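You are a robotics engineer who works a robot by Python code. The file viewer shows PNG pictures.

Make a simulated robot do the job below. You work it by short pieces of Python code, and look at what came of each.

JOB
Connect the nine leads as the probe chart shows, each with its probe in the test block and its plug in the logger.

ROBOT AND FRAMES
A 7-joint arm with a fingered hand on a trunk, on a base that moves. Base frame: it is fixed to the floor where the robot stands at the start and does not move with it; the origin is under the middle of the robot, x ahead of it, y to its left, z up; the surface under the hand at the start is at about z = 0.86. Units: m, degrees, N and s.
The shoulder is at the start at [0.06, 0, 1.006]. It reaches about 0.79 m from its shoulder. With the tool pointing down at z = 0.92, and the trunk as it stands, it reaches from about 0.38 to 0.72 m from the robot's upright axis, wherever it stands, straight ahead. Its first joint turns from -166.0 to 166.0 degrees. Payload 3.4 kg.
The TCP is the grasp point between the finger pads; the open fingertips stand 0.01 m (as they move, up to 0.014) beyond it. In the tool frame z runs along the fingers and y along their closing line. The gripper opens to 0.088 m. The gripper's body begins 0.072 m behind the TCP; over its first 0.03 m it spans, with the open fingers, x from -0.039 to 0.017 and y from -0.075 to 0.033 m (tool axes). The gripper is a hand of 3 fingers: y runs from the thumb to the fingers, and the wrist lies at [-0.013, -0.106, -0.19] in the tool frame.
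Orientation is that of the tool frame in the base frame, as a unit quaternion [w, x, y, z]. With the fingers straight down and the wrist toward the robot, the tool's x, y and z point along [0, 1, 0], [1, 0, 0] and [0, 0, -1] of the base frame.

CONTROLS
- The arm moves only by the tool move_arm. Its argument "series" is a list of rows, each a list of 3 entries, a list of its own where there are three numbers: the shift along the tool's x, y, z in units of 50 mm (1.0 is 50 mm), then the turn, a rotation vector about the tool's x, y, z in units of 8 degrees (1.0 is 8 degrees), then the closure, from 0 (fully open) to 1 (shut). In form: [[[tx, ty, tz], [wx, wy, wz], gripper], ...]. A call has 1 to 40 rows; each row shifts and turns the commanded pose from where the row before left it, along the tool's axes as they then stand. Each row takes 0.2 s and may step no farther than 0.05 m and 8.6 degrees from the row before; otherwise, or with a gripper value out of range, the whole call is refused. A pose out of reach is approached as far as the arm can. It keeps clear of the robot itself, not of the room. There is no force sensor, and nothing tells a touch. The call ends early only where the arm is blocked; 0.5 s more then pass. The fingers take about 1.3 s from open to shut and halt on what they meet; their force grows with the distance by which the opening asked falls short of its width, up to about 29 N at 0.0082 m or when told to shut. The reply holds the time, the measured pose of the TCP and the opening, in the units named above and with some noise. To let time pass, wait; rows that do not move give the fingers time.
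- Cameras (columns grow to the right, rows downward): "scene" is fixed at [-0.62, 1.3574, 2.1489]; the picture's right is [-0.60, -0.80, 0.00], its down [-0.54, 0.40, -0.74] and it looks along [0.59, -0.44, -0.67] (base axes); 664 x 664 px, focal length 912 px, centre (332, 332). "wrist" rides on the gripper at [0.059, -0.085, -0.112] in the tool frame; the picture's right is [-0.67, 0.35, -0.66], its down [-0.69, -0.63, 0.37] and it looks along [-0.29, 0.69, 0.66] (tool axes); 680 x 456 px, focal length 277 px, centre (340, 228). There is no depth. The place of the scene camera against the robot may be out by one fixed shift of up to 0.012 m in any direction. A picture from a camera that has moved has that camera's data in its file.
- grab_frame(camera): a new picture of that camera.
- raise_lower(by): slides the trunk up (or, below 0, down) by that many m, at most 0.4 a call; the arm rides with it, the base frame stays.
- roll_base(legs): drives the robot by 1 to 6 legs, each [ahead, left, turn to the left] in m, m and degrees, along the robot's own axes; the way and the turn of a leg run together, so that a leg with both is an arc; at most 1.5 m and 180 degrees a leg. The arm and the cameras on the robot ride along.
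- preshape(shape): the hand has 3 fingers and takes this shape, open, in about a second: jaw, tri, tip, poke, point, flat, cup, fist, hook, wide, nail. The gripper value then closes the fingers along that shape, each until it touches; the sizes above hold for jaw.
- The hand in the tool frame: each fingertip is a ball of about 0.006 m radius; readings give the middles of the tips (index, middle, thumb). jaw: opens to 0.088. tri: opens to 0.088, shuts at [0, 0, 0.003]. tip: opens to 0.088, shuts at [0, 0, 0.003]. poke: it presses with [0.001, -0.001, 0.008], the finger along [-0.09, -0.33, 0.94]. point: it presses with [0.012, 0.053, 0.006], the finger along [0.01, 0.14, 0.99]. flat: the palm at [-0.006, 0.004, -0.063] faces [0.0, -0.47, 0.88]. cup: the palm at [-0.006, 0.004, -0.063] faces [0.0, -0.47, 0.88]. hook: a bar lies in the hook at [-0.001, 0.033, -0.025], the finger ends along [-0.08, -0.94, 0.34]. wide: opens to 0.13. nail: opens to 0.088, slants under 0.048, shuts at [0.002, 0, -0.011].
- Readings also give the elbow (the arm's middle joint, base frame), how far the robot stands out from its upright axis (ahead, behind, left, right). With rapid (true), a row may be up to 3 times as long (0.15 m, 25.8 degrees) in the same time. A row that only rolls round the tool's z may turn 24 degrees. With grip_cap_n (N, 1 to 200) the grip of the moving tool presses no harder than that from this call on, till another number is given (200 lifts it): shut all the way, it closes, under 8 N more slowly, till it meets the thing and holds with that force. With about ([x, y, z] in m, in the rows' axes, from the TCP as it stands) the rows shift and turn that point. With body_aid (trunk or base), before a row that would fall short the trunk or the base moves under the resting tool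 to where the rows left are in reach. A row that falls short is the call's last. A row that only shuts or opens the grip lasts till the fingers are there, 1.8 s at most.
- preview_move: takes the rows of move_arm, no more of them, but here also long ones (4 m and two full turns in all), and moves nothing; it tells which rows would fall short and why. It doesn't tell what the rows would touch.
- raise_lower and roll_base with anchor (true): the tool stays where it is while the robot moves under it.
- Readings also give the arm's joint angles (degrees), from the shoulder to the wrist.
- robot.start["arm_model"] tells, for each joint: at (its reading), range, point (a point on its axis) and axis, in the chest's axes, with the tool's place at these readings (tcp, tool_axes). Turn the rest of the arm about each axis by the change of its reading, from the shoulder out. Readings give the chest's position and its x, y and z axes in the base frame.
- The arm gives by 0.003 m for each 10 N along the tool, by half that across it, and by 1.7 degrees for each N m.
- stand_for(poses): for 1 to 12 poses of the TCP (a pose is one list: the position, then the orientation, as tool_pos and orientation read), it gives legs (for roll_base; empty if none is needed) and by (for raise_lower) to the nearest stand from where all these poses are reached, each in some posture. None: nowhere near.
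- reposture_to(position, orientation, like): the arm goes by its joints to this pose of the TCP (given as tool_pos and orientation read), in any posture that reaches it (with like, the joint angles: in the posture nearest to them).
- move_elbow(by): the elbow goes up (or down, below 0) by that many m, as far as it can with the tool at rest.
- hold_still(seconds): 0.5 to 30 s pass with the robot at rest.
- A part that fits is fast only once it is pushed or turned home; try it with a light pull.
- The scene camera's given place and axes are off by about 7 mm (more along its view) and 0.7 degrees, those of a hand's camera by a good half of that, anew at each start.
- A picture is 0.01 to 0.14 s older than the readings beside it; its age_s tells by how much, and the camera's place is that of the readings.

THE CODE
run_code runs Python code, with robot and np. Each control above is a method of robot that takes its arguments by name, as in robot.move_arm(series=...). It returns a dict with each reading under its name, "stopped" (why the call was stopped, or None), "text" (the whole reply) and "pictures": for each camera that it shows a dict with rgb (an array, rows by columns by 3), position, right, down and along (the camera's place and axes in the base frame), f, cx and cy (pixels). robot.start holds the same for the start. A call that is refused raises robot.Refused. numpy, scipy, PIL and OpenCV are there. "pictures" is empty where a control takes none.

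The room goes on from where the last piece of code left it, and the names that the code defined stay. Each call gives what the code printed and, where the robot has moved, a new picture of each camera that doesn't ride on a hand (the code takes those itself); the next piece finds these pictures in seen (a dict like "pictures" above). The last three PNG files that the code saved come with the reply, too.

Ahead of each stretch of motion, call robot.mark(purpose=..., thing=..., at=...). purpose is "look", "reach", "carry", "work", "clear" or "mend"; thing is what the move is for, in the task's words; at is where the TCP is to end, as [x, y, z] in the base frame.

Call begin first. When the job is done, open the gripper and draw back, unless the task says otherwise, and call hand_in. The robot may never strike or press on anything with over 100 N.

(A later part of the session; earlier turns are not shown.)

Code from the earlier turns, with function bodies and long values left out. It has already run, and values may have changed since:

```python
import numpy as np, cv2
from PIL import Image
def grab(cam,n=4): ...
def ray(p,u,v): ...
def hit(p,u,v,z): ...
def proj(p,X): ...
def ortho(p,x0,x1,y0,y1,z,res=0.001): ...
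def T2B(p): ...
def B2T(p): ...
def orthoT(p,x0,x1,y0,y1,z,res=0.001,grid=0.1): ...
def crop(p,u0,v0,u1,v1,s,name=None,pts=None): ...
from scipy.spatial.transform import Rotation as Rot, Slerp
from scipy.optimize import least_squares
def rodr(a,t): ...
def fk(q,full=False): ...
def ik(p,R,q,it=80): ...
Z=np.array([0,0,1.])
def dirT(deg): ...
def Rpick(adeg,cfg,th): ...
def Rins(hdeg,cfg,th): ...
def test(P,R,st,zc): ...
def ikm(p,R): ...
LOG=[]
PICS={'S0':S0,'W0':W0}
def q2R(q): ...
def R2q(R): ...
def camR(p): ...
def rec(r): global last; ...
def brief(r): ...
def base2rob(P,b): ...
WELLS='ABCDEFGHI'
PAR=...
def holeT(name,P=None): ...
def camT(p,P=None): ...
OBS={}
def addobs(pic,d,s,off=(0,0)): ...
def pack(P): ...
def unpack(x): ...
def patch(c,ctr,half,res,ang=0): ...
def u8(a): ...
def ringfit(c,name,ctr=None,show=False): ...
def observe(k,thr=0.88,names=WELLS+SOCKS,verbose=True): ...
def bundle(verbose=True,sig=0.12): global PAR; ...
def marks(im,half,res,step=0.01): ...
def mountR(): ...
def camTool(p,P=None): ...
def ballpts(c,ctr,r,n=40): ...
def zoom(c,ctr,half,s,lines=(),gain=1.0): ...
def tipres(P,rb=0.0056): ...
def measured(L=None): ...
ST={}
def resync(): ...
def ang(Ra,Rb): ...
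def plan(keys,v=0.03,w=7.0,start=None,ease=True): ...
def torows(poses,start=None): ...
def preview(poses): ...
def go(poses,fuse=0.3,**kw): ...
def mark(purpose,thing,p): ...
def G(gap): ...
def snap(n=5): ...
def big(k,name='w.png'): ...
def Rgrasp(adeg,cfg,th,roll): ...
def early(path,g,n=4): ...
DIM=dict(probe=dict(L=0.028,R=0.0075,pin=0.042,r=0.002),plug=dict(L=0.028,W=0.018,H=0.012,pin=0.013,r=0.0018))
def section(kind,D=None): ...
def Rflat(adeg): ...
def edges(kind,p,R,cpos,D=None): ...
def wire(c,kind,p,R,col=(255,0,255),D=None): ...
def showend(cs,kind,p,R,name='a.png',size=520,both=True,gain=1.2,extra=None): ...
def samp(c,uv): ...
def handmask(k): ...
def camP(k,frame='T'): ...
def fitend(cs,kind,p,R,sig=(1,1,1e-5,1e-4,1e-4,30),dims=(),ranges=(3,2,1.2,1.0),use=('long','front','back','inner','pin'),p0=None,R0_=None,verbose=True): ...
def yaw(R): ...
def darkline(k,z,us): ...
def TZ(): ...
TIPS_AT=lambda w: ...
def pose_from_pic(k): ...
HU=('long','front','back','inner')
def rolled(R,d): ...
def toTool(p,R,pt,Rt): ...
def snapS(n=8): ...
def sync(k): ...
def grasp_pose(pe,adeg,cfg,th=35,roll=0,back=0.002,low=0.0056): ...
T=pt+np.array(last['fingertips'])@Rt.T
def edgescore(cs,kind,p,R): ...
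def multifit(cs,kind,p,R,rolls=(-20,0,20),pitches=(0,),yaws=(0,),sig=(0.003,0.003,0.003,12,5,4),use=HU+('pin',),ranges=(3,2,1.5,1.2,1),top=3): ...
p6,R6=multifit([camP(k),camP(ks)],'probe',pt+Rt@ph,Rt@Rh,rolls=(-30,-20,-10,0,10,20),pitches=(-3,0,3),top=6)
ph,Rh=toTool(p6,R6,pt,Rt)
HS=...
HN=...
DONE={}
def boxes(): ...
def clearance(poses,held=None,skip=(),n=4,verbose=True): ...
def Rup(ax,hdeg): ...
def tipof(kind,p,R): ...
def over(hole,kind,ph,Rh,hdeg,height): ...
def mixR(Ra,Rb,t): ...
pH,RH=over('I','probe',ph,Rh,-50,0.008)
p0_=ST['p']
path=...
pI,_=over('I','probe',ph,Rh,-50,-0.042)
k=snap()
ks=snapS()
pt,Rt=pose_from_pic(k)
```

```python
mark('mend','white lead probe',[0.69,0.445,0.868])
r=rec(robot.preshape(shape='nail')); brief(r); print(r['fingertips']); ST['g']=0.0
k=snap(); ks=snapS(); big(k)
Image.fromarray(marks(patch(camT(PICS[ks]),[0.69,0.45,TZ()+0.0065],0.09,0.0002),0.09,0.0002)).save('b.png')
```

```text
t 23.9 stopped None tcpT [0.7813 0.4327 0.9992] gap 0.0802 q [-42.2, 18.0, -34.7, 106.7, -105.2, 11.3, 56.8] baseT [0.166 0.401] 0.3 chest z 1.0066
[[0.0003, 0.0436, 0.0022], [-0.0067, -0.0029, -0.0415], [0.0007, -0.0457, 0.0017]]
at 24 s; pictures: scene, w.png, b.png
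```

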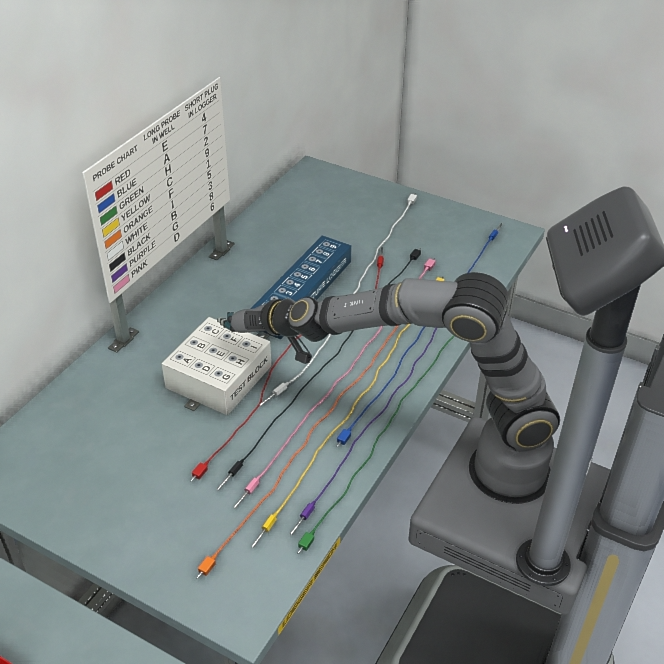

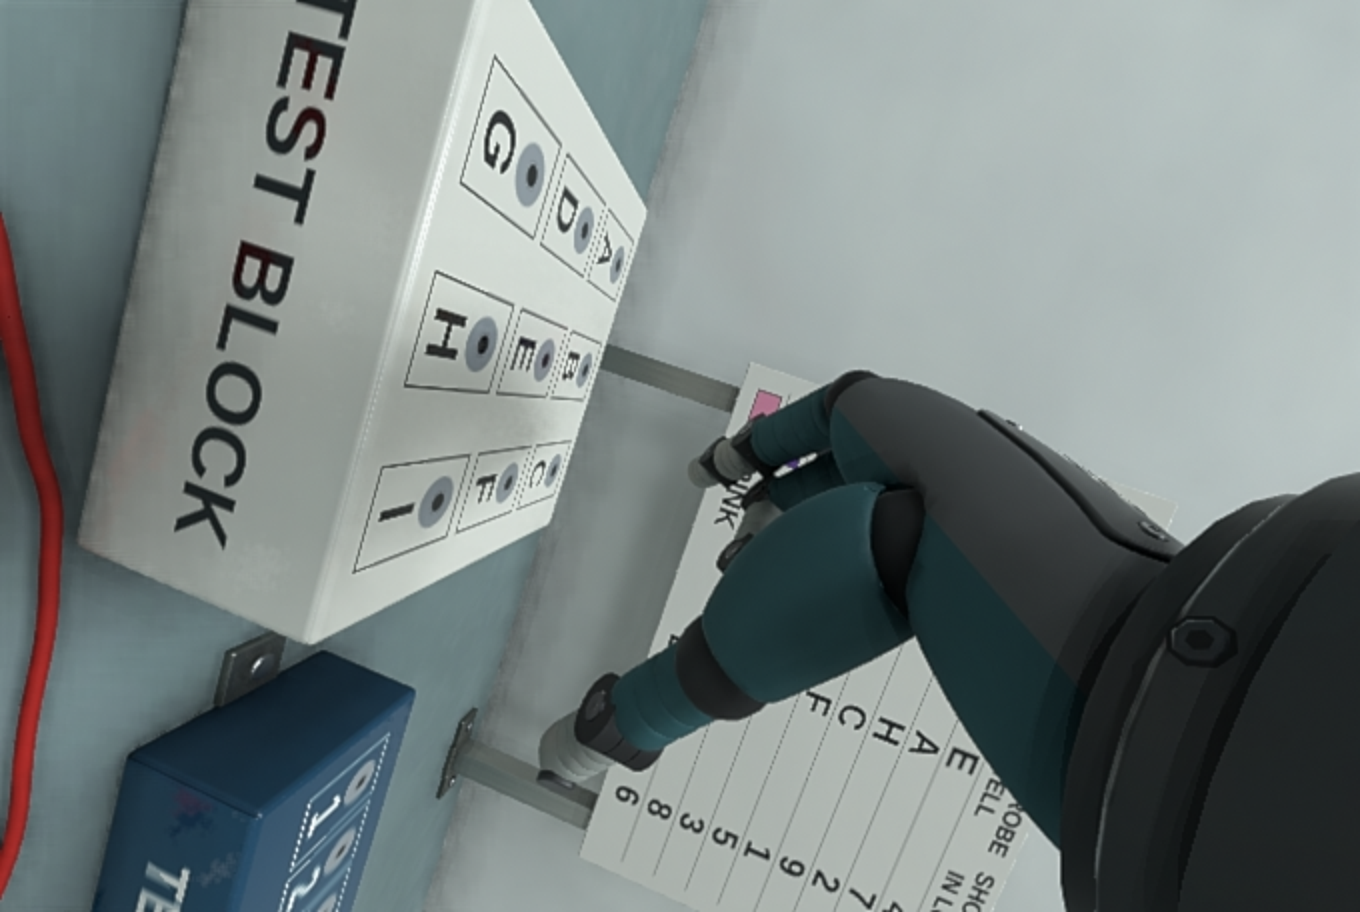

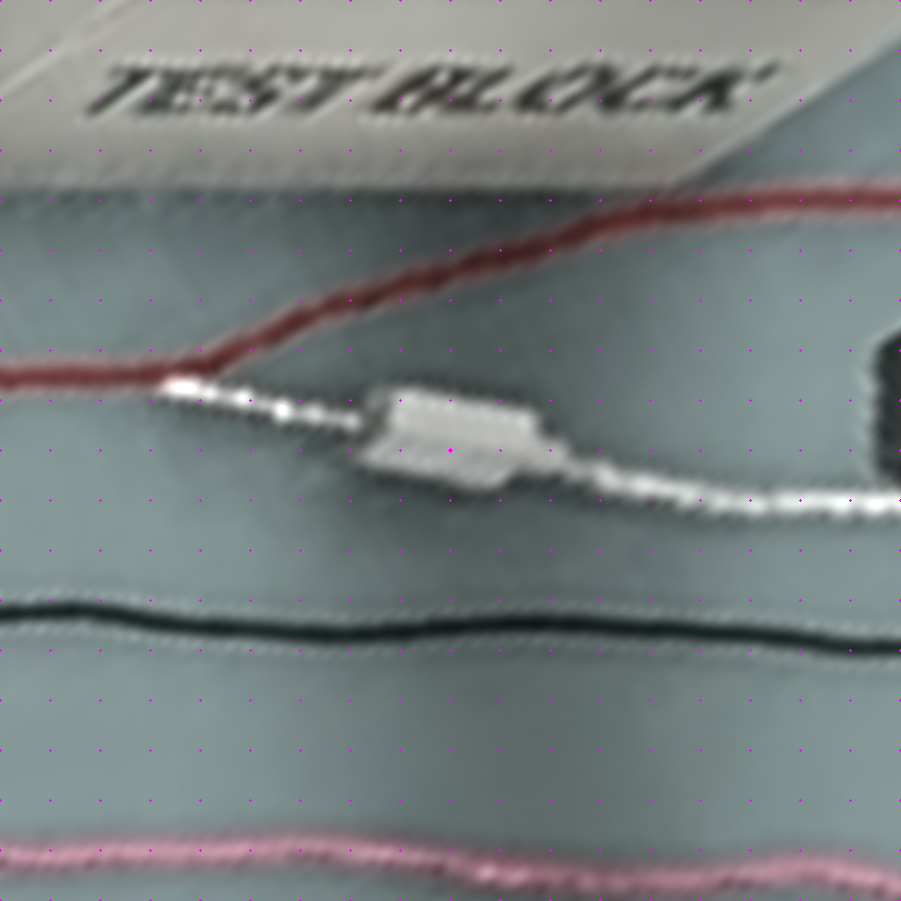

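```python
pe,Re=fitend([camP(ks)],'probe',np.array([0.6925,0.451,TZ()+0.0065]),Rflat(79),use=HU+('pin',),ranges=(1.5,1.2,1)); print(pe,yaw(Re))
Rg=Rgrasp(yaw(Re),'D',35,0); pre=pe-0.032*Rg[:,2]
p0_=ST['p']
path=plan([(np.array([0.715,0.435,0.975]),mixR(ST['R'],Rg,0.55),None),(pre+[0,0,0.02],Rg,None),(pre,Rg,None)],v=0.03,w=8)
path=early(path,G(0.028),6)
clearance(path); go(path); print(last['fingertips'])
k=snap(); ks=snapS(); observe(k,verbose=False); bundle()
c=camTool(PICS[k]); tp=np.array(last['fingertips']); pt,Rt=pose_from_pic(k); cs=camT(PICS[ks]); T=pt+tp@Rt.T
Image.fromarray(np.hstack([zoom(c,(345,290),65,7,[ballpts(c,t,0.0056) for t in tp],1.2)[:900],zoom(cs,proj(cs,pt-0.015*Rt[:,2]),25,18,[ballpts(cs,t,0.0056) for t in T])])).save('a.png')
```

```text
fit n 66 med 0.16 shift [1.67 0.37 0.  ] turn [-0.    0.   -0.32] {}
[0.69245524 0.45271149 0.86598095] 78.67850225678201
clear: block 16mm ipip@13, table 23mm itip@14, logger 81mm mmcp@14, chart 230mm idip@0
rows 15 err mm [ 1.5 -0.5  0.7] deg [-0.02 -0.1   0.23] t 28.2 stopped None tcpT [0.6906 0.4338 0.8928] gap 0.0283 q [21.3, 16.6, 11.1, 120.9, 88.1, 24.5, -66.8] baseT [0.166 0.401] 0.3 chest z 1.0066
[[0.0012, 0.0204, -0.011], [-0.0071, -0.0038, -0.0394], [0.0007, -0.0214, -0.0123]]
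wr [0.001, -0.0002, -0.0018] +- [0.0005, 0.0005, 0.0005]
wt [0.0023, -0.0053, -0.004] +- [0.0003, 0.0003, 0.001]
sr [0.004, 0.0005, -0.0106] +- [0.0019, 0.002, 0.0019]
st [-0.0054, 0.0031, -0.0121] +- [0.004, 0.0038, 0.004]
blk [0.8277, 0.4789, 0.9299, 0.0022, 0.046, 0.048] +- [0.0011, 0.0004, 0.0008, 0.0008, 0.0001, 0.0001]
log [0.8224, 0.1687, 0.9098, 0.0029, 0.032] +- [0.001, 0.0006, 0.0009, 0.0011, 0.0001]
S0 17 rms 0.03 [0. 0. 0.] | W4 9 rms 0.07 [-1.1 -0.1  0.4] | W5 8 rms 0.05 [ 0.   0.1 -0.6] | W6 16 rms 0.08 [ 0.4 -0.2 -0.4] | W7 12 rms 0.08 [-0.   1.2  0.3] | W8 9 rms 0.08 [1.  0.5 0.5] | W9 9 rms 0.08 [ 0.2 -0.9  0.4] |
at 28 s; pictures: scene, a.png
```

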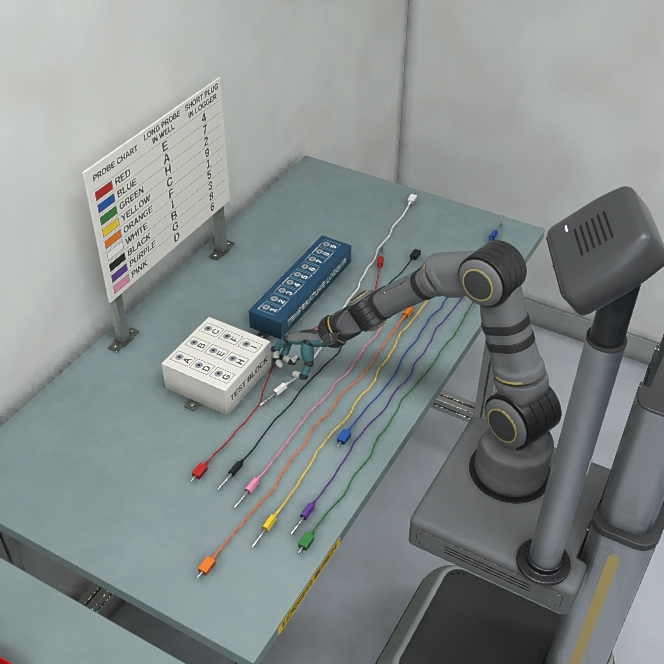

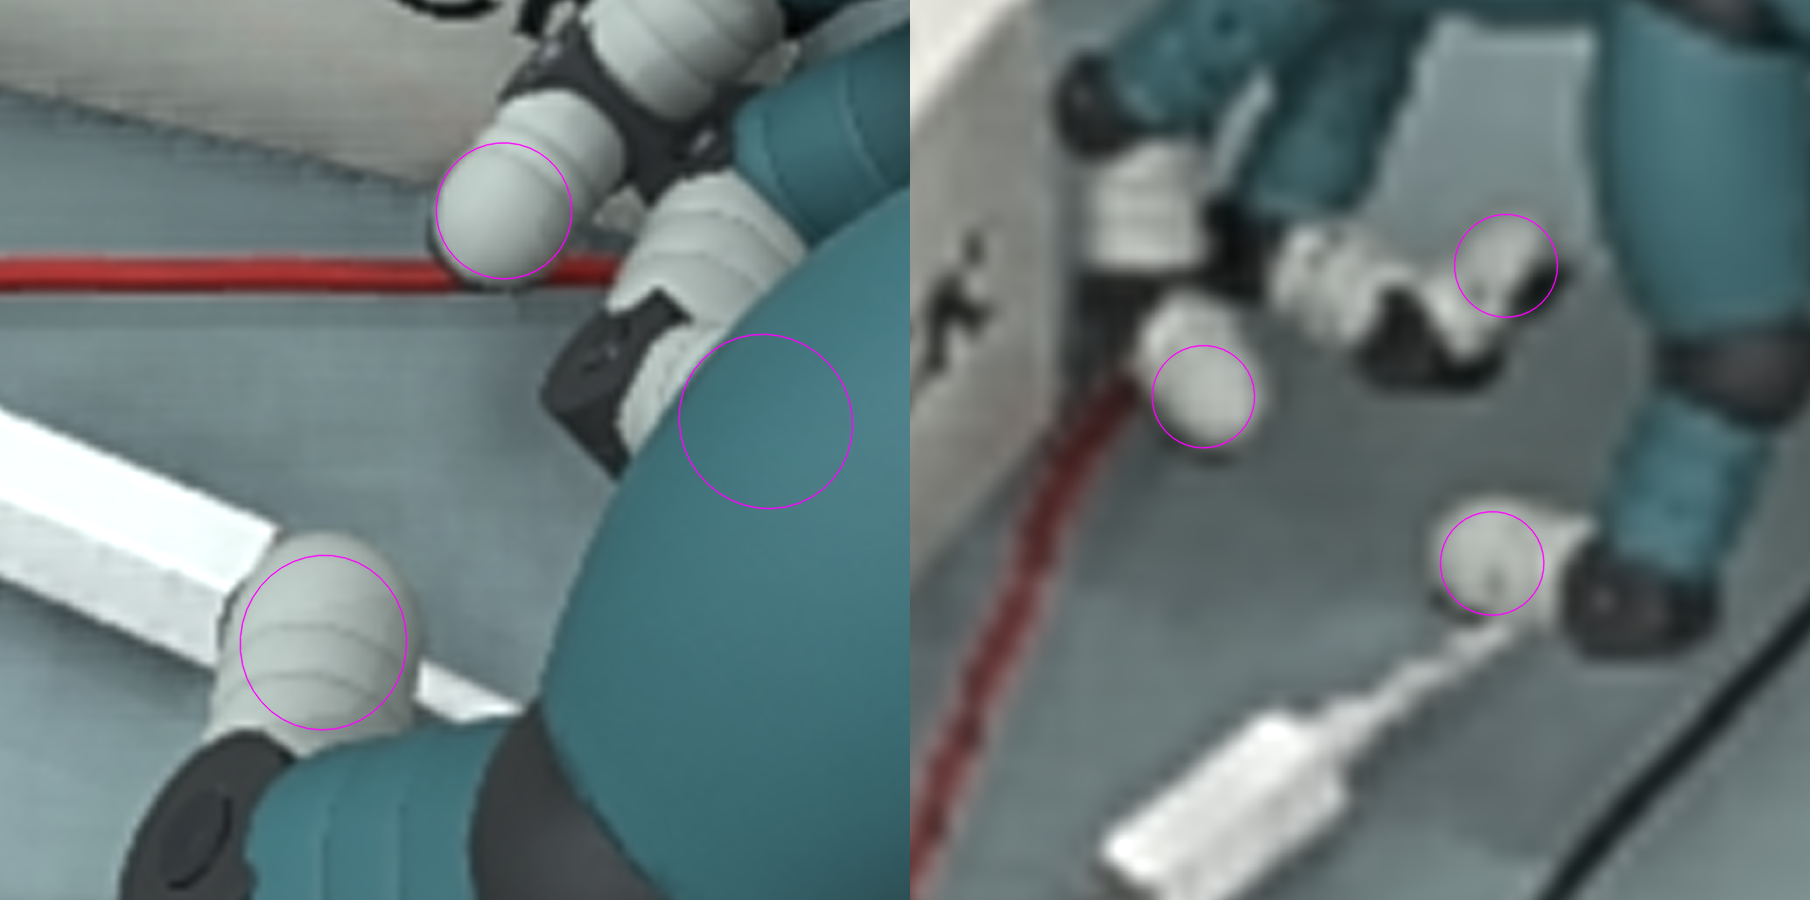

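```python
def tri(obs):
    A=np.zeros((3,3)); b=np.zeros(3)
    for c,uv in obs:
        d=ray(c,*uv); M=np.eye(3)-np.outer(d,d); A+=M; b+=M@c['position']
    X=np.linalg.solve(A,b); return X,[np.linalg.norm(np.cross(X-c['position'],ray(c,*uv))) for c,uv in obs]
cw=camT(PICS[k]); os_=proj(cs,pt-0.015*Rt[:,2])-25; ow=np.array([280,225])
for nm,w_,s_ in [('index tip',(502,212),(1205,393)),('thumb tip',(322,630),(1493,560)),('thumb IP',(235,850),(1640,595)),('mid DIP',(625,385),(1425,345)),('index DIP',(605,105),(1150,305))]:
    X,e=tri([(cw,np.array(w_)/7+ow),(cs,(np.array(s_)-[910,0])/18+os_)]); print(nm,(Rt.T@(X-pt)*1e3).round(1),(np.array(e)*1e3).round(1))
pe,Re=fitend([camP(k),camP(ks)],'probe',pe,Re,sig=(0.005,0.005,0.002,5,2,10),use=HU); print(pe,yaw(Re),TZ())
showend([camP(k),camP(ks)],'probe',pe,Re,size=600,gain=1.0,both=False)
```

```text
index tip [  1.6  20.  -11.5] [0.2 0.2]
thumb tip [  1.5 -21.5 -13. ] [0.3 0.3]
thumb IP [  3.9 -40.5 -19.2] [1.1 1.1]
mid DIP [ -4.    0.1 -27.9] [0.2 0.2]
index DIP [ -0.5  32.5 -16.2] [0.2 0.2]
fit n 178 med 0.1 shift [0.02 0.26 0.37] turn [-0.68  0.59  0.4 ] {}
[0.69220296 0.45278702 0.86634713] 79.07983662010459 0.8594533370256134
at 28 s; pictures: a.png
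```

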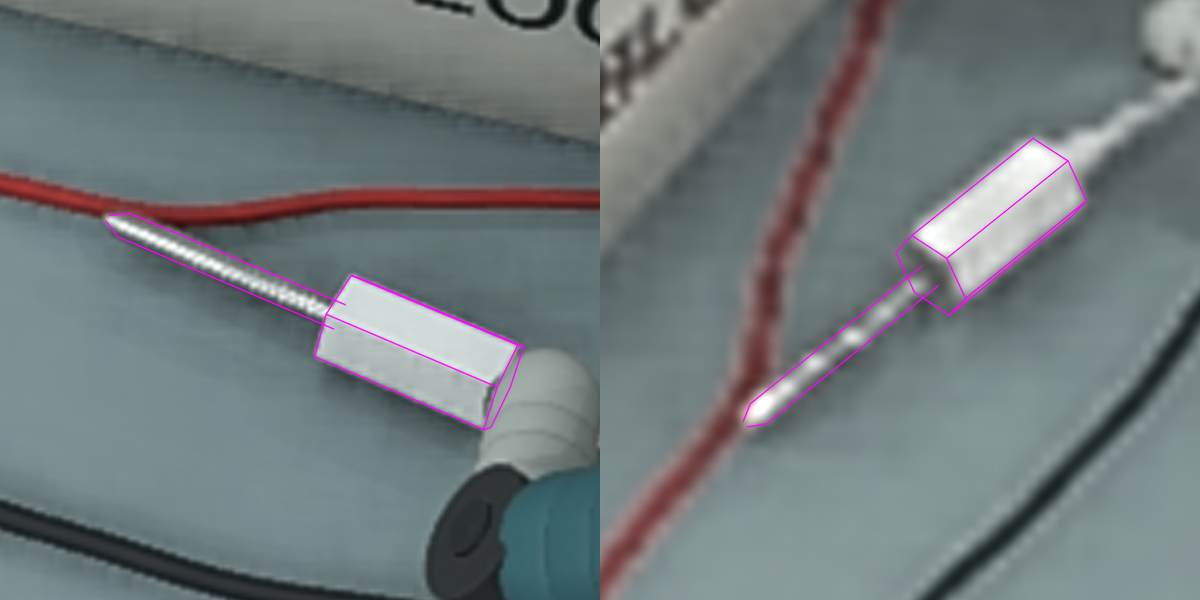

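```python
def TZ(): return PAR['blk'][2]-0.0701
def grasp_pose(pe,adeg,cfg,th=42,roll=-3,back=0.002,low=0.0055):
    R=Rgrasp(adeg,cfg,th,roll); a=dirT(adeg)
    ctr=pe-a*back; p=ctr-R@np.array([0,0,0.003]); p[2]=TZ()+low-(R@np.array([0,0.015,0.0033]))[2]
    return p,R
sync(k)
pe[2]=TZ()+0.0065; adeg=yaw(Re)
pg,Rg=grasp_pose(pe,adeg,'D'); print(pg,Rg.round(2))
go(plan([(ST['p']+[-0.016,-0.004,0.004],Rg,None)]))
r=rec(robot.preshape(shape='tip')); ST['g']=0.0
path=early(plan([(pg+[0,0,0.02]-0.006*dirT(adeg),Rg,None)],v=0.005),G(0.029),1)
go(path); print(last['fingertips'])
k=snap(); observe(k,verbose=False); bundle(False); print('pic pose - cmd',((pose_from_pic(k)[0]-ST['p'])*1e3).round(1))
```

```text
[0.69155836 0.44883009 0.86848739] [[ 0.18  0.98  0.09]
 [ 0.72 -0.19  0.66]
 [ 0.67 -0.05 -0.74]]
rows 2 err mm [-0.2 -0.3  0.7] deg [-0.06  0.07 -0.25] t 29.1 stopped None tcpT [0.6737 0.4296 0.8982] gap 0.0283 q [24.3, 16.2, 9.9, 122.9, 87.3, 32.6, -63.6] baseT [0.166 0.401] 0.3 chest z 1.0066
rows 6 err mm [-0.8  0.4 -1.1] deg [-0.03  0.09 -0.13] t 33.0 stopped None tcpT [0.6902 0.4429 0.888 ] gap 0.0288 q [22.7, 19.9, 11.0, 119.9, 89.6, 30.2, -64.9] baseT [0.166 0.401] 0.3 chest z 1.0066
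[[-0.0004, 0.0206, 0.0031], [-0.008, -0.0032, -0.0389], [0.0002, -0.021, 0.0026]]
pic pose - cmd [-1.1  0.4 -1. ]
at 33 s; pictures: scene
```

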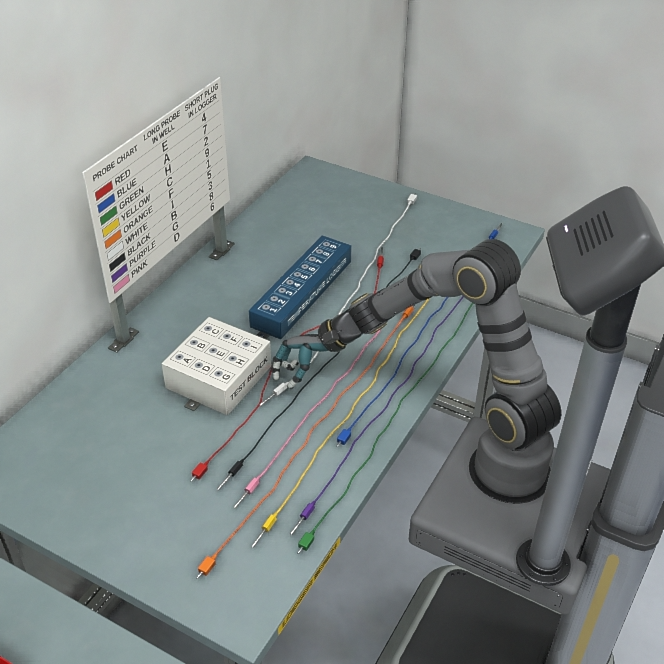

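```python
def sync(k,w=0.75):
    if 'dT' in PICS[k]:
        pt,Rt=pose_from_pic(k); ST['p']=w*pt+(1-w)*ST['p']
def state(kind,p,R,rolls=(-20,0,20),pitches=(0,),name='a.png',scene=True,size=600,both=True,**kw):
    """pictures at rest, pose of the end in them, and how the tips sit on it"""
    k=snap(); ks=snapS(); observe(k,verbose=False)
    if any(a==k for a,b in OBS): picfix(k)
    pt,Rt=pose_from_pic(k); cs=[camP(k)]+([camP(ks)] if scene else [])
    p2,R2=multifit(cs,kind,p,R,rolls=rolls,pitches=pitches,**kw)
    T=pt+np.array(last['fingertips'])[[0,2]]@Rt.T
    rl=np.degrees(np.arctan2(R2[2,1],R2[2,2]))
    print(k,ks,'pic-cmd',((pt-ST['p'])*1e3).round(1),'sep',round(np.linalg.norm(T[0]-T[1])*1e3,1),'tips in end frame',((T-p2)@R2*1e3).round(1).tolist(),'roll',round(rl,1),'tip heights',((T[:,2]-TZ())*1e3).round(1),'axis h',round((p2[2]-TZ())*1e3,1))
    showend([camP(k),camP(ks)],kind,p2,R2,name=name,size=size,gain=1.1,both=both,extra=lambda c:[(ballpts(c,t,r),(255,255,0)) for t,r in zip(T,(0.0058,0.0068))])
    return k,ks,p2,R2
def picfix(k,sig=0.12):
    """place of one picture from the rings it shows"""
    hs=[b for a,b in OBS if a==k]; H=np.array([holeT(h) for h in hs]); U=np.array([OBS[(k,h)] for h in hs])
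    def f(x):
        PICS[k]['dT']=x*1e-3; return np.r_[((proj(camT(PICS[k]),H)-U)/sig).ravel(),x/0.7]
    s=least_squares(f,np.zeros(3),loss='soft_l1'); f(s.x)
sync(k)
go(plan([(pg+[0,0,0.003],Rg,None),(pg,Rg,None)],v=0.007)+[(pg,Rg,1.0)],fuse=0,grip_cap_n=8); print(last['fingertips'])
k,ks,p5,R5=state('probe',pe,Rflat(adeg),rolls=(-30,-20,-10,0,10,20))
```

```text
rows 6 err mm [-0.3 -0.4  2.2] deg [ 0.02  0.06 -0.08] t 36.2 stopped None tcpT [0.6915 0.4474 0.8717] gap 0.0097 q [22.3, 23.2, 11.8, 119.7, 95.3, 29.2, -71.3] baseT [0.166 0.401] 0.3 chest z 1.0066
[[0.0001, 0.0099, 0.0021], [-0.007, -0.0032, -0.0449], [0.0, -0.0104, 0.0026]]
score 201.7 shift [0.1 0.9 0.2] turn [-2.4  1.1 -0.6]
score 200.4 shift [0.1 0.9 0.2] turn [-2.4  0.8 -0.4]
score 199.9 shift [0.1 0.9 0.2] turn [-2.4  0.8 -0.4]
W15 S9 pic-cmd [0.1 0.4 0.9] sep 20.3 tips in end frame [[-2.1, -10.9, 0.5], [-2.0, 9.4, 1.9]] roll -2.4 tip heights [7.6 8.2] axis h 6.6
at 36 s; pictures: scene, a.png
```

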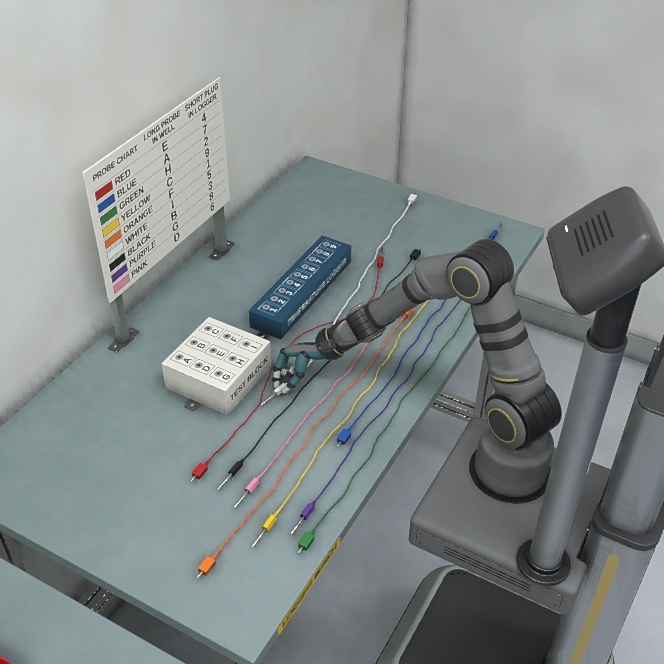

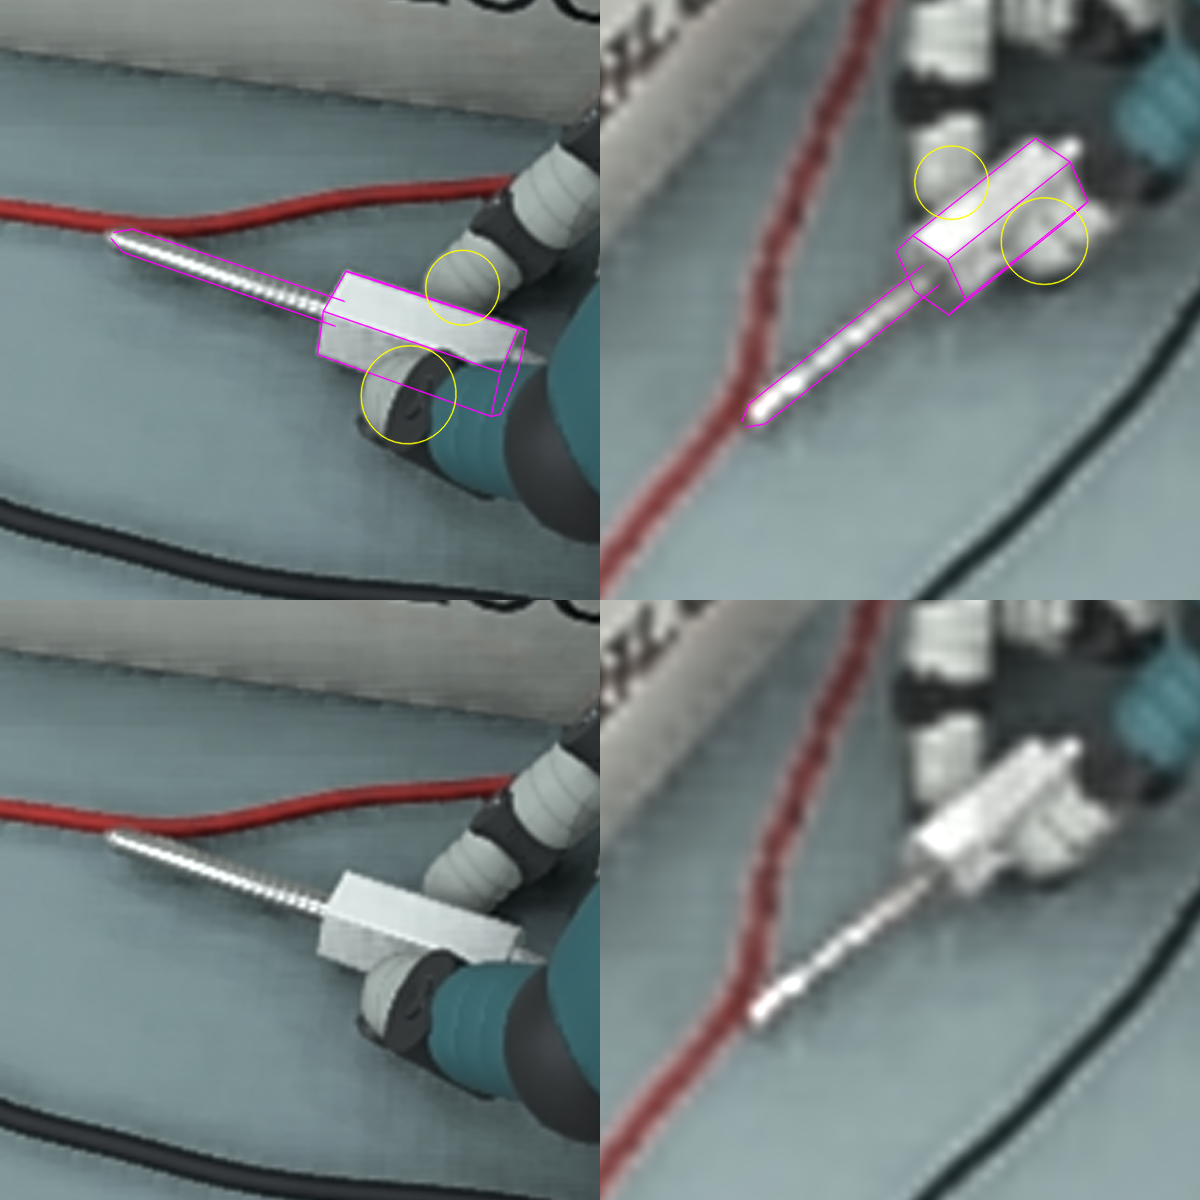

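```python
ph,Rh=toTool(p5,R5,*pose_from_pic(k))
go(plan([(pg+[0,0,0.013],Rg,None)],v=0.006),fuse=0); print(last['fingertips'])
k,ks,p5,R5=state('probe',ST['p']+ST['R']@ph,ST['R']@Rh,rolls=(-25,-12,0,12),name='a.png',both=False)
ph1,Rh1=toTool(p5,R5,*pose_from_pic(k))
r=rec(robot.hold_still(seconds=1.5)); brief(r); print(last['fingertips'])
k,ks,p5,R5=state('probe',p5,R5,rolls=(-25,-12,0,12),name='b.png',both=False)
ph2,Rh2=toTool(p5,R5,*pose_from_pic(k))
for a,b in [(ph,Rh),(ph1,Rh1),(ph2,Rh2)]: print((a*1e3).round(1),b[:,0].round(3))
```

```text
rows 4 err mm [ 0.6 -0.3  0.1] deg [-0.    0.1  -0.22] t 37.6 stopped None tcpT [0.6922 0.4486 0.8821] gap 0.0 q [22.2, 21.2, 11.5, 119.6, 91.8, 29.3, -66.9] baseT [0.166 0.401] 0.3 chest z 1.0066
[[0.0011, 0.0062, 0.0048], [-0.0071, -0.003, -0.0423], [0.0004, -0.0072, 0.0024]]
score 22.4 shift [2.9 1.4 3.1] turn [ 0.  -2.2  2. ]
score 20.4 shift [1.4 0.8 0.7] turn [-17.4  -5.5   0.8]
score 19.3 shift [-1.2 -1.5 -3.3] turn [11.6 -8.1  5.2]
W16 S10 pic-cmd [ 0.4 -0.1 -0.6] sep 13.6 tips in end frame [[-2.9, -8.7, -4.1], [-4.6, 4.5, -1.5]] roll -2.4 tip heights [17.9 20. ] axis h 21.7
t 39.1 stopped None tcpT [0.6921 0.4487 0.882 ] gap 0.0 q [22.2, 21.2, 11.5, 119.6, 91.8, 29.3, -67.0] baseT [0.166 0.401] 0.3 chest z 1.0066
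[[0.0021, 0.0014, 0.003], [-0.0064, -0.0019, -0.0487], [-0.0013, -0.0053, 0.0023]]
score 21.2 shift [ 0.4 -0.4 -0.6] turn [11.5 -2.6  2.3]
score 11.2 shift [-0.1 -0.3 -0.4] turn [-0.4 -9.8  5.5]
score 6.7 shift [1.  0.4 1.7] turn [ -2.5 -10.5   6.1]
W17 S11 pic-cmd [ 0.3 -0.  -0.7] sep 7.5 tips in end frame [[-3.7, -3.6, -0.2], [-6.4, 3.1, -2.5]] roll 9.0 tip heights [20.2 18.8] axis h 21.2
[ 0.7 -0.9  4.7] [0.73  0.01  0.683]
[ 5.2 -3.   4.1] [ 0.753 -0.03   0.657]
[ 5.2 -2.4  4.7] [ 0.781 -0.07   0.62 ]
at 40 s; pictures: scene, a.png, b.png
```

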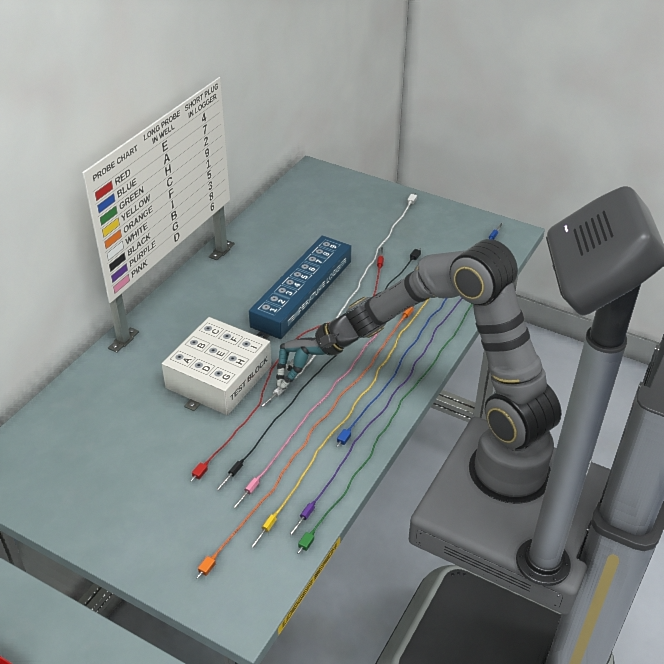

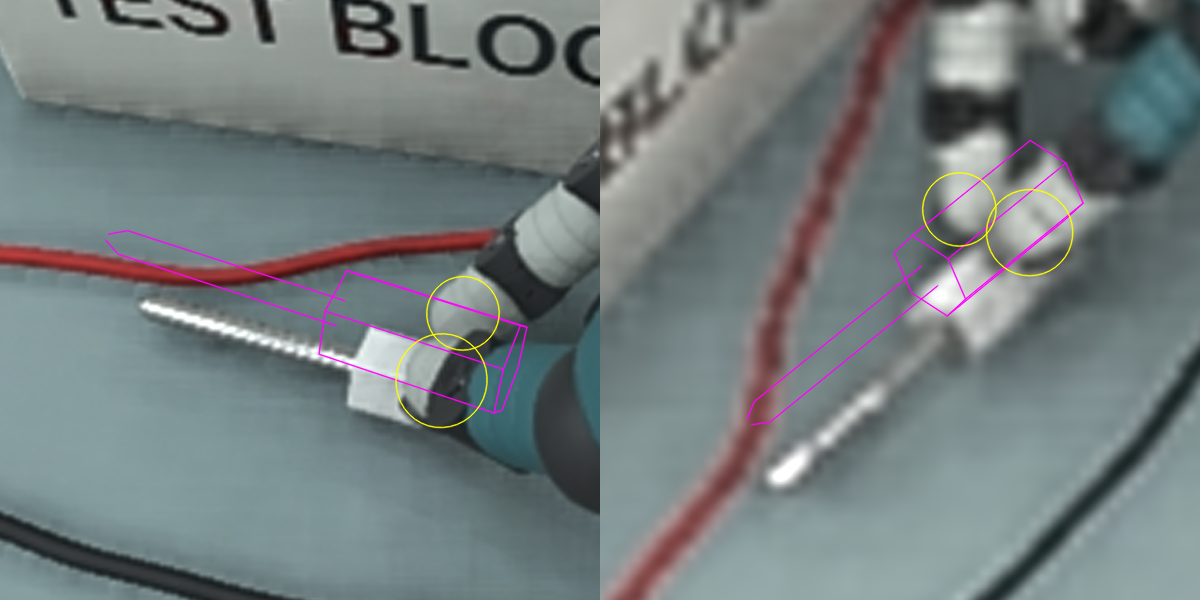

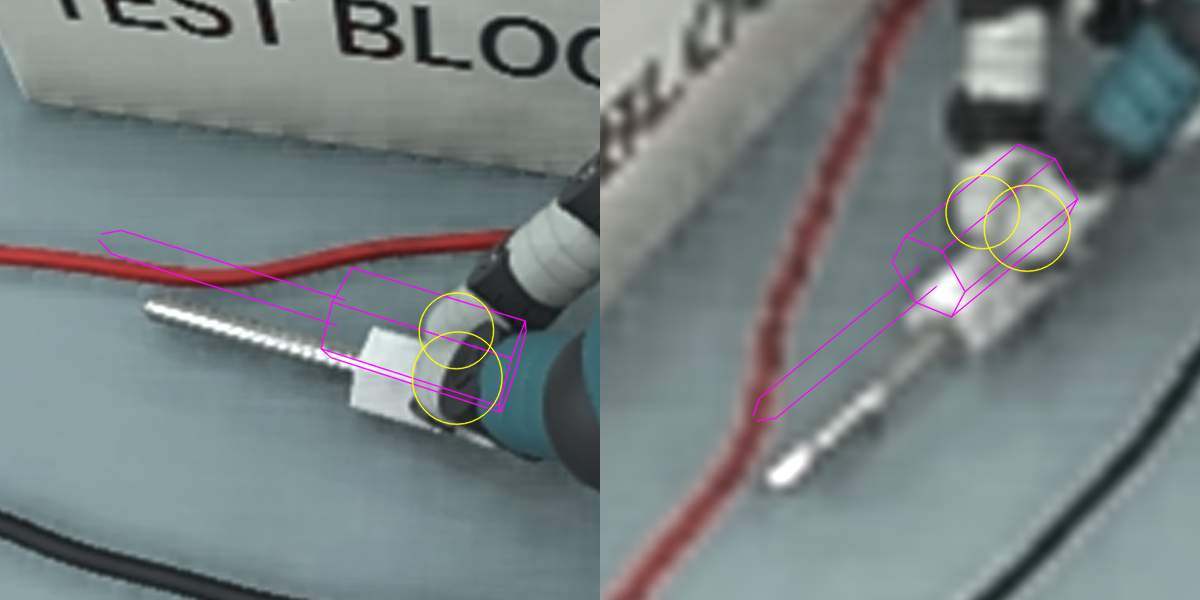

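```python
def grasp_pose(pe,adeg,cfg,th=30,roll=0,back=0.0055,low=0.0075):
    R=Rgrasp(adeg,cfg,th,roll); a=dirT(adeg)
    ctr=pe-a*back; ctr[2]=TZ()+low
    return ctr-R@np.array([0.001,0,-0.0115]),R
pg,Rg=grasp_pose(pe,adeg,'D')
go(plan([(np.array([0.672,0.432,0.893]),Rg,None)]))
r=rec(robot.preshape(shape='nail')); ST['g']=0.0
k=snap(); ks=snapS(); observe(k,verbose=False); picfix(k)
pe,Re=multifit([camP(k),camP(ks)],'probe',pe,Rflat(adeg),rolls=(0,),yaws=(-4,0,4),sig=(0.005,0.005,0.001,3,1,10),use=HU,ranges=(4,3,2,1.2,1)); print(pe,yaw(Re),TZ())
showend([camP(k),camP(ks)],'probe',pe,Re,size=600,gain=1.0,both=False)
```

```text
rows 3 err mm [ 0.1 -0.8  1.8] deg [ 0.05  0.04 -0.02] t 41.0 stopped None tcpT [0.6722 0.4304 0.8948] gap 0.0 q [19.8, 12.1, 10.4, 124.5, 83.2, 21.1, -63.8] baseT [0.166 0.401] 0.3 chest z 1.0066
score 246.1 shift [0.5 0.9 0.1] turn [-4.  -1.   4.3]
score 244.0 shift [0.6 0.9 0.1] turn [-3.9 -1.4  4.5]
score 206.9 shift [0.5 0.9 0.1] turn [-3.9 -1.1  4.3]
[0.69138751 0.45347035 0.86631982] 83.40498793774034 0.8597847909602687
at 54 s; pictures: scene, a.png
```

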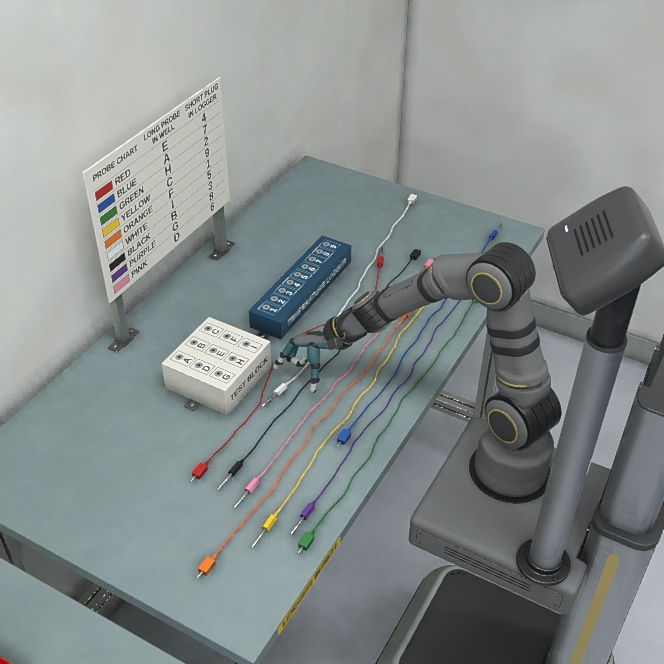

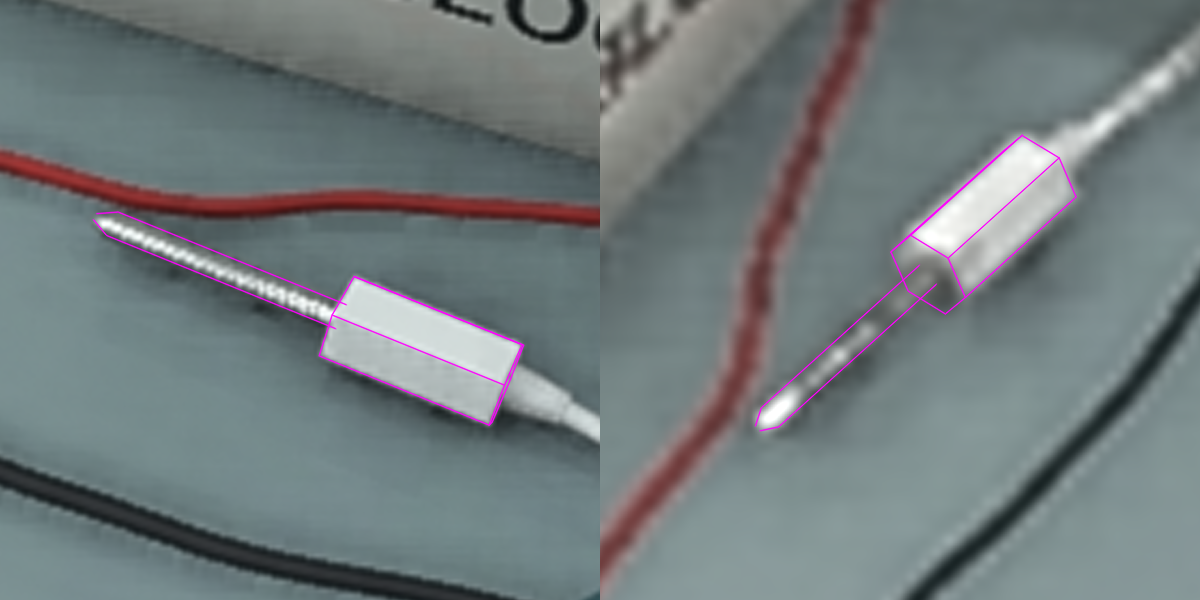

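```python
sync(k)
pe[2]=TZ()+0.0065; adeg=yaw(Re)
pg,Rg=grasp_pose(pe,adeg,'D',low=0.0068)
path=early(plan([(pg+[-0.004,-0.004,0.026],Rg,None),(pg+[0,0,0.014],Rg,None)],v=0.005),G(0.025),1)
go(path); print(last['fingertips'])
k=snap(2); observe(k,verbose=False); picfix(k); sync(k)
go(plan([(pg,Rg,None)],v=0.006),fuse=0); print(last['fingertips'])
k=snap(2); observe(k,verbose=False); picfix(k); pt,Rt=pose_from_pic(k); print('pic-cmd',((pt-pg)*1e3).round(1),'tip heights',(((pt+np.array(last['fingertips'])@Rt.T)[:,2]-TZ())*1e3).round(1))
go([(pg,Rg,1.0)],fuse=0,grip_cap_n=5); print(last['fingertips'])
def snap(n=2):
    k='W%d'%(1+max(int(a[1:]) for a in PICS if a[0]=='W')); PICS[k]=grab('wrist',n); PICS[k]['L']=LOG[-1]; PICS[k]['est']=(ST['p'].copy(),ST['R'].copy()); return k
def snapS(n=2):
    k='S%d'%(1+max(int(a[1:]) for a in PICS if a[0]=='S')); PICS[k]=grab('scene',n); return k
def handmask(k):
    c=camTool(PICS[k]); tp=np.array(PICS[k].get('L',LOG[0])['tips']); m=np.zeros((456,680),np.uint8); th=tp[2]
    if th[2]<-0.005: ch=[(th,0.0078),(th+[0.002,-0.019,-0.0065],0.0098),(np.array([0,-0.02+0.7*th[1],-0.038]),0.0105)]
    else: ch=[(th,0.0078),(np.array([0,-0.021+0.5*th[1],-0.033]),0.0105)]
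    ch.append((np.array([0,-0.025,-0.064]),0.0175))
    for (a,ra),(b,rb) in zip(ch,ch[1:]):
        hull=cv2.convexHull(np.vstack([ballpts(c,a,ra),ballpts(c,b,rb)]).astype(np.int32)); cv2.fillConvexPoly(m,hull,1)
    m[:,440:]=1
    return m
k,ks,p5,R5=state('probe',pe,Rflat(adeg),rolls=(-30,-20,-10,0,10,20))
```

```text
rows 10 err mm [-0.   0.4 -0.5] deg [0.01 0.14 0.11] t 58.7 stopped None tcpT [0.6909 0.4527 0.8687] gap 0.0247 q [18.5, 20.1, 12.3, 119.1, 85.9, 20.6, -69.6] baseT [0.166 0.401] 0.3 chest z 1.0066
[[0.002, 0.0175, -0.011], [-0.0084, -0.0028, -0.0389], [0.0007, -0.0187, -0.0109]]
rows 4 err mm [ 0.8 -0.4  1.5] deg [-0.07  0.04  0.16] t 59.8 stopped None tcpT [0.692  0.4521 0.8577] gap 0.0247 q [19.1, 22.3, 12.9, 119.1, 91.2, 20.1, -75.9] baseT [0.166 0.401] 0.3 chest z 1.0066
[[0.002, 0.0175, -0.011], [-0.0084, -0.0028, -0.0389], [0.0007, -0.0187, -0.0109]]
pic-cmd [ 0.7 -0.3  0.4] tip heights [ 7.3 26.2  6.5]
rows 1 err mm [ 0.7 -0.4  1.6] deg [-0.06  0.05  0.15] t 61.4 stopped None tcpT [0.692  0.4521 0.8577] gap 0.0097 q [19.1, 22.3, 12.9, 119.1, 91.1, 20.1, -75.8] baseT [0.166 0.401] 0.3 chest z 1.0066
[[0.0019, 0.0079, -0.0095], [-0.0082, -0.0023, -0.0449], [0.0021, -0.0136, -0.0117]]
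score 207.4 shift [-0.5  2.2  0.5] turn [-3.1  3.8 -0.4]
score 206.6 shift [-0.6  2.2  0.5] turn [-3.1  4.  -0.5]
score 203.2 shift [-0.5  2.2  0.5] turn [-3.   3.8 -0.5]
W21 S13 pic-cmd [ 0.6 -0.3  0.4] sep 21.6 tips in end frame [[-3.2, -10.7, -1.9], [-4.5, 10.7, 1.2]] roll -3.1 tip heights [5.9 7.9] axis h 7.0
at 61 s; pictures: scene, a.png
```

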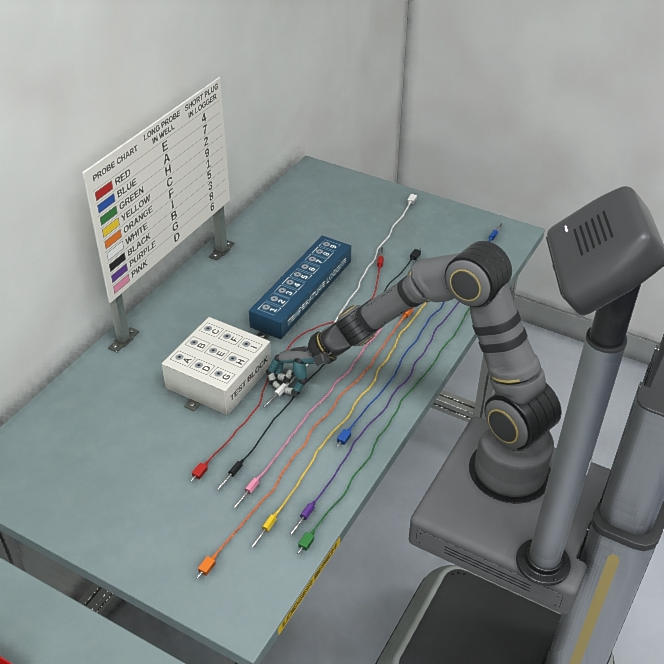

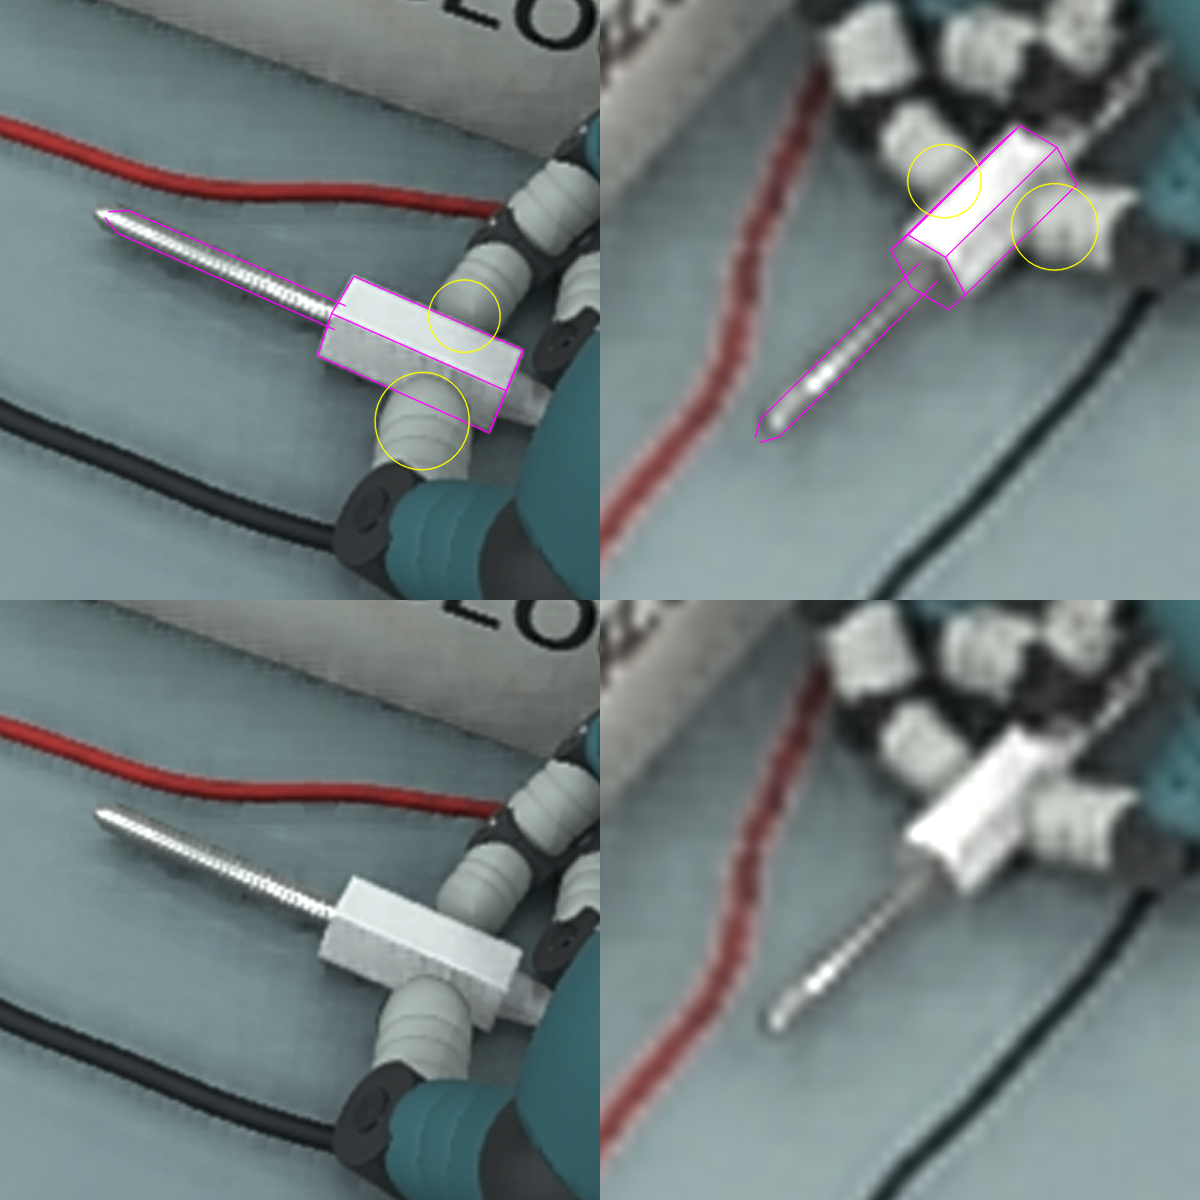

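```python
ph,Rh=toTool(p5,R5,*pose_from_pic(k))
go(plan([(pg+[0,0,0.013],Rg,None)],v=0.006),fuse=0); print(last['fingertips'])
k,ks,p5,R5=state('probe',ST['p']+ST['R']@ph,ST['R']@Rh,rolls=(-25,-12,0,12),pitches=(-5,0,5),name='a.png',both=True)
ph1,Rh1=toTool(p5,R5,*pose_from_pic(k))
for a,b in [(ph,Rh),(ph1,Rh1)]: print((a*1e3).round(1),b[:,0].round(3))
```

```text
rows 4 err mm [ 0.6 -0.5  0.4] deg [-0.05  0.06  0.11] t 62.5 stopped None tcpT [0.6914 0.4516 0.8692] gap 0.0095 q [18.6, 20.2, 12.4, 119.0, 86.1, 20.5, -69.9] baseT [0.166 0.401] 0.3 chest z 1.0066
[[0.0019, 0.0079, -0.0095], [-0.0078, -0.0031, -0.0458], [0.0021, -0.0136, -0.0117]]
score 201.8 shift [ 0.7 -0.3 -1.3] turn [-1.6 -2.4  1. ]
score 201.6 shift [ 0.7 -0.3 -1.4] turn [-1.5 -2.8  1.3]
score 201.5 shift [ 0.7 -0.3 -1.4] turn [-1.6 -3.   1.3]
W22 S14 pic-cmd [ 0.3  0.3 -0.4] sep 21.6 tips in end frame [[-3.7, -10.6, -1.1], [-4.5, 10.7, 2.6]] roll -4.6 tip heights [18.2 20.2] axis h 18.3
[ 5.4 -2.8 -8.8] [0.832 0.011 0.555]
[ 5.1 -2.7 -7.8] [ 0.854 -0.008  0.52 ]
at 63 s; pictures: scene, a.png
```

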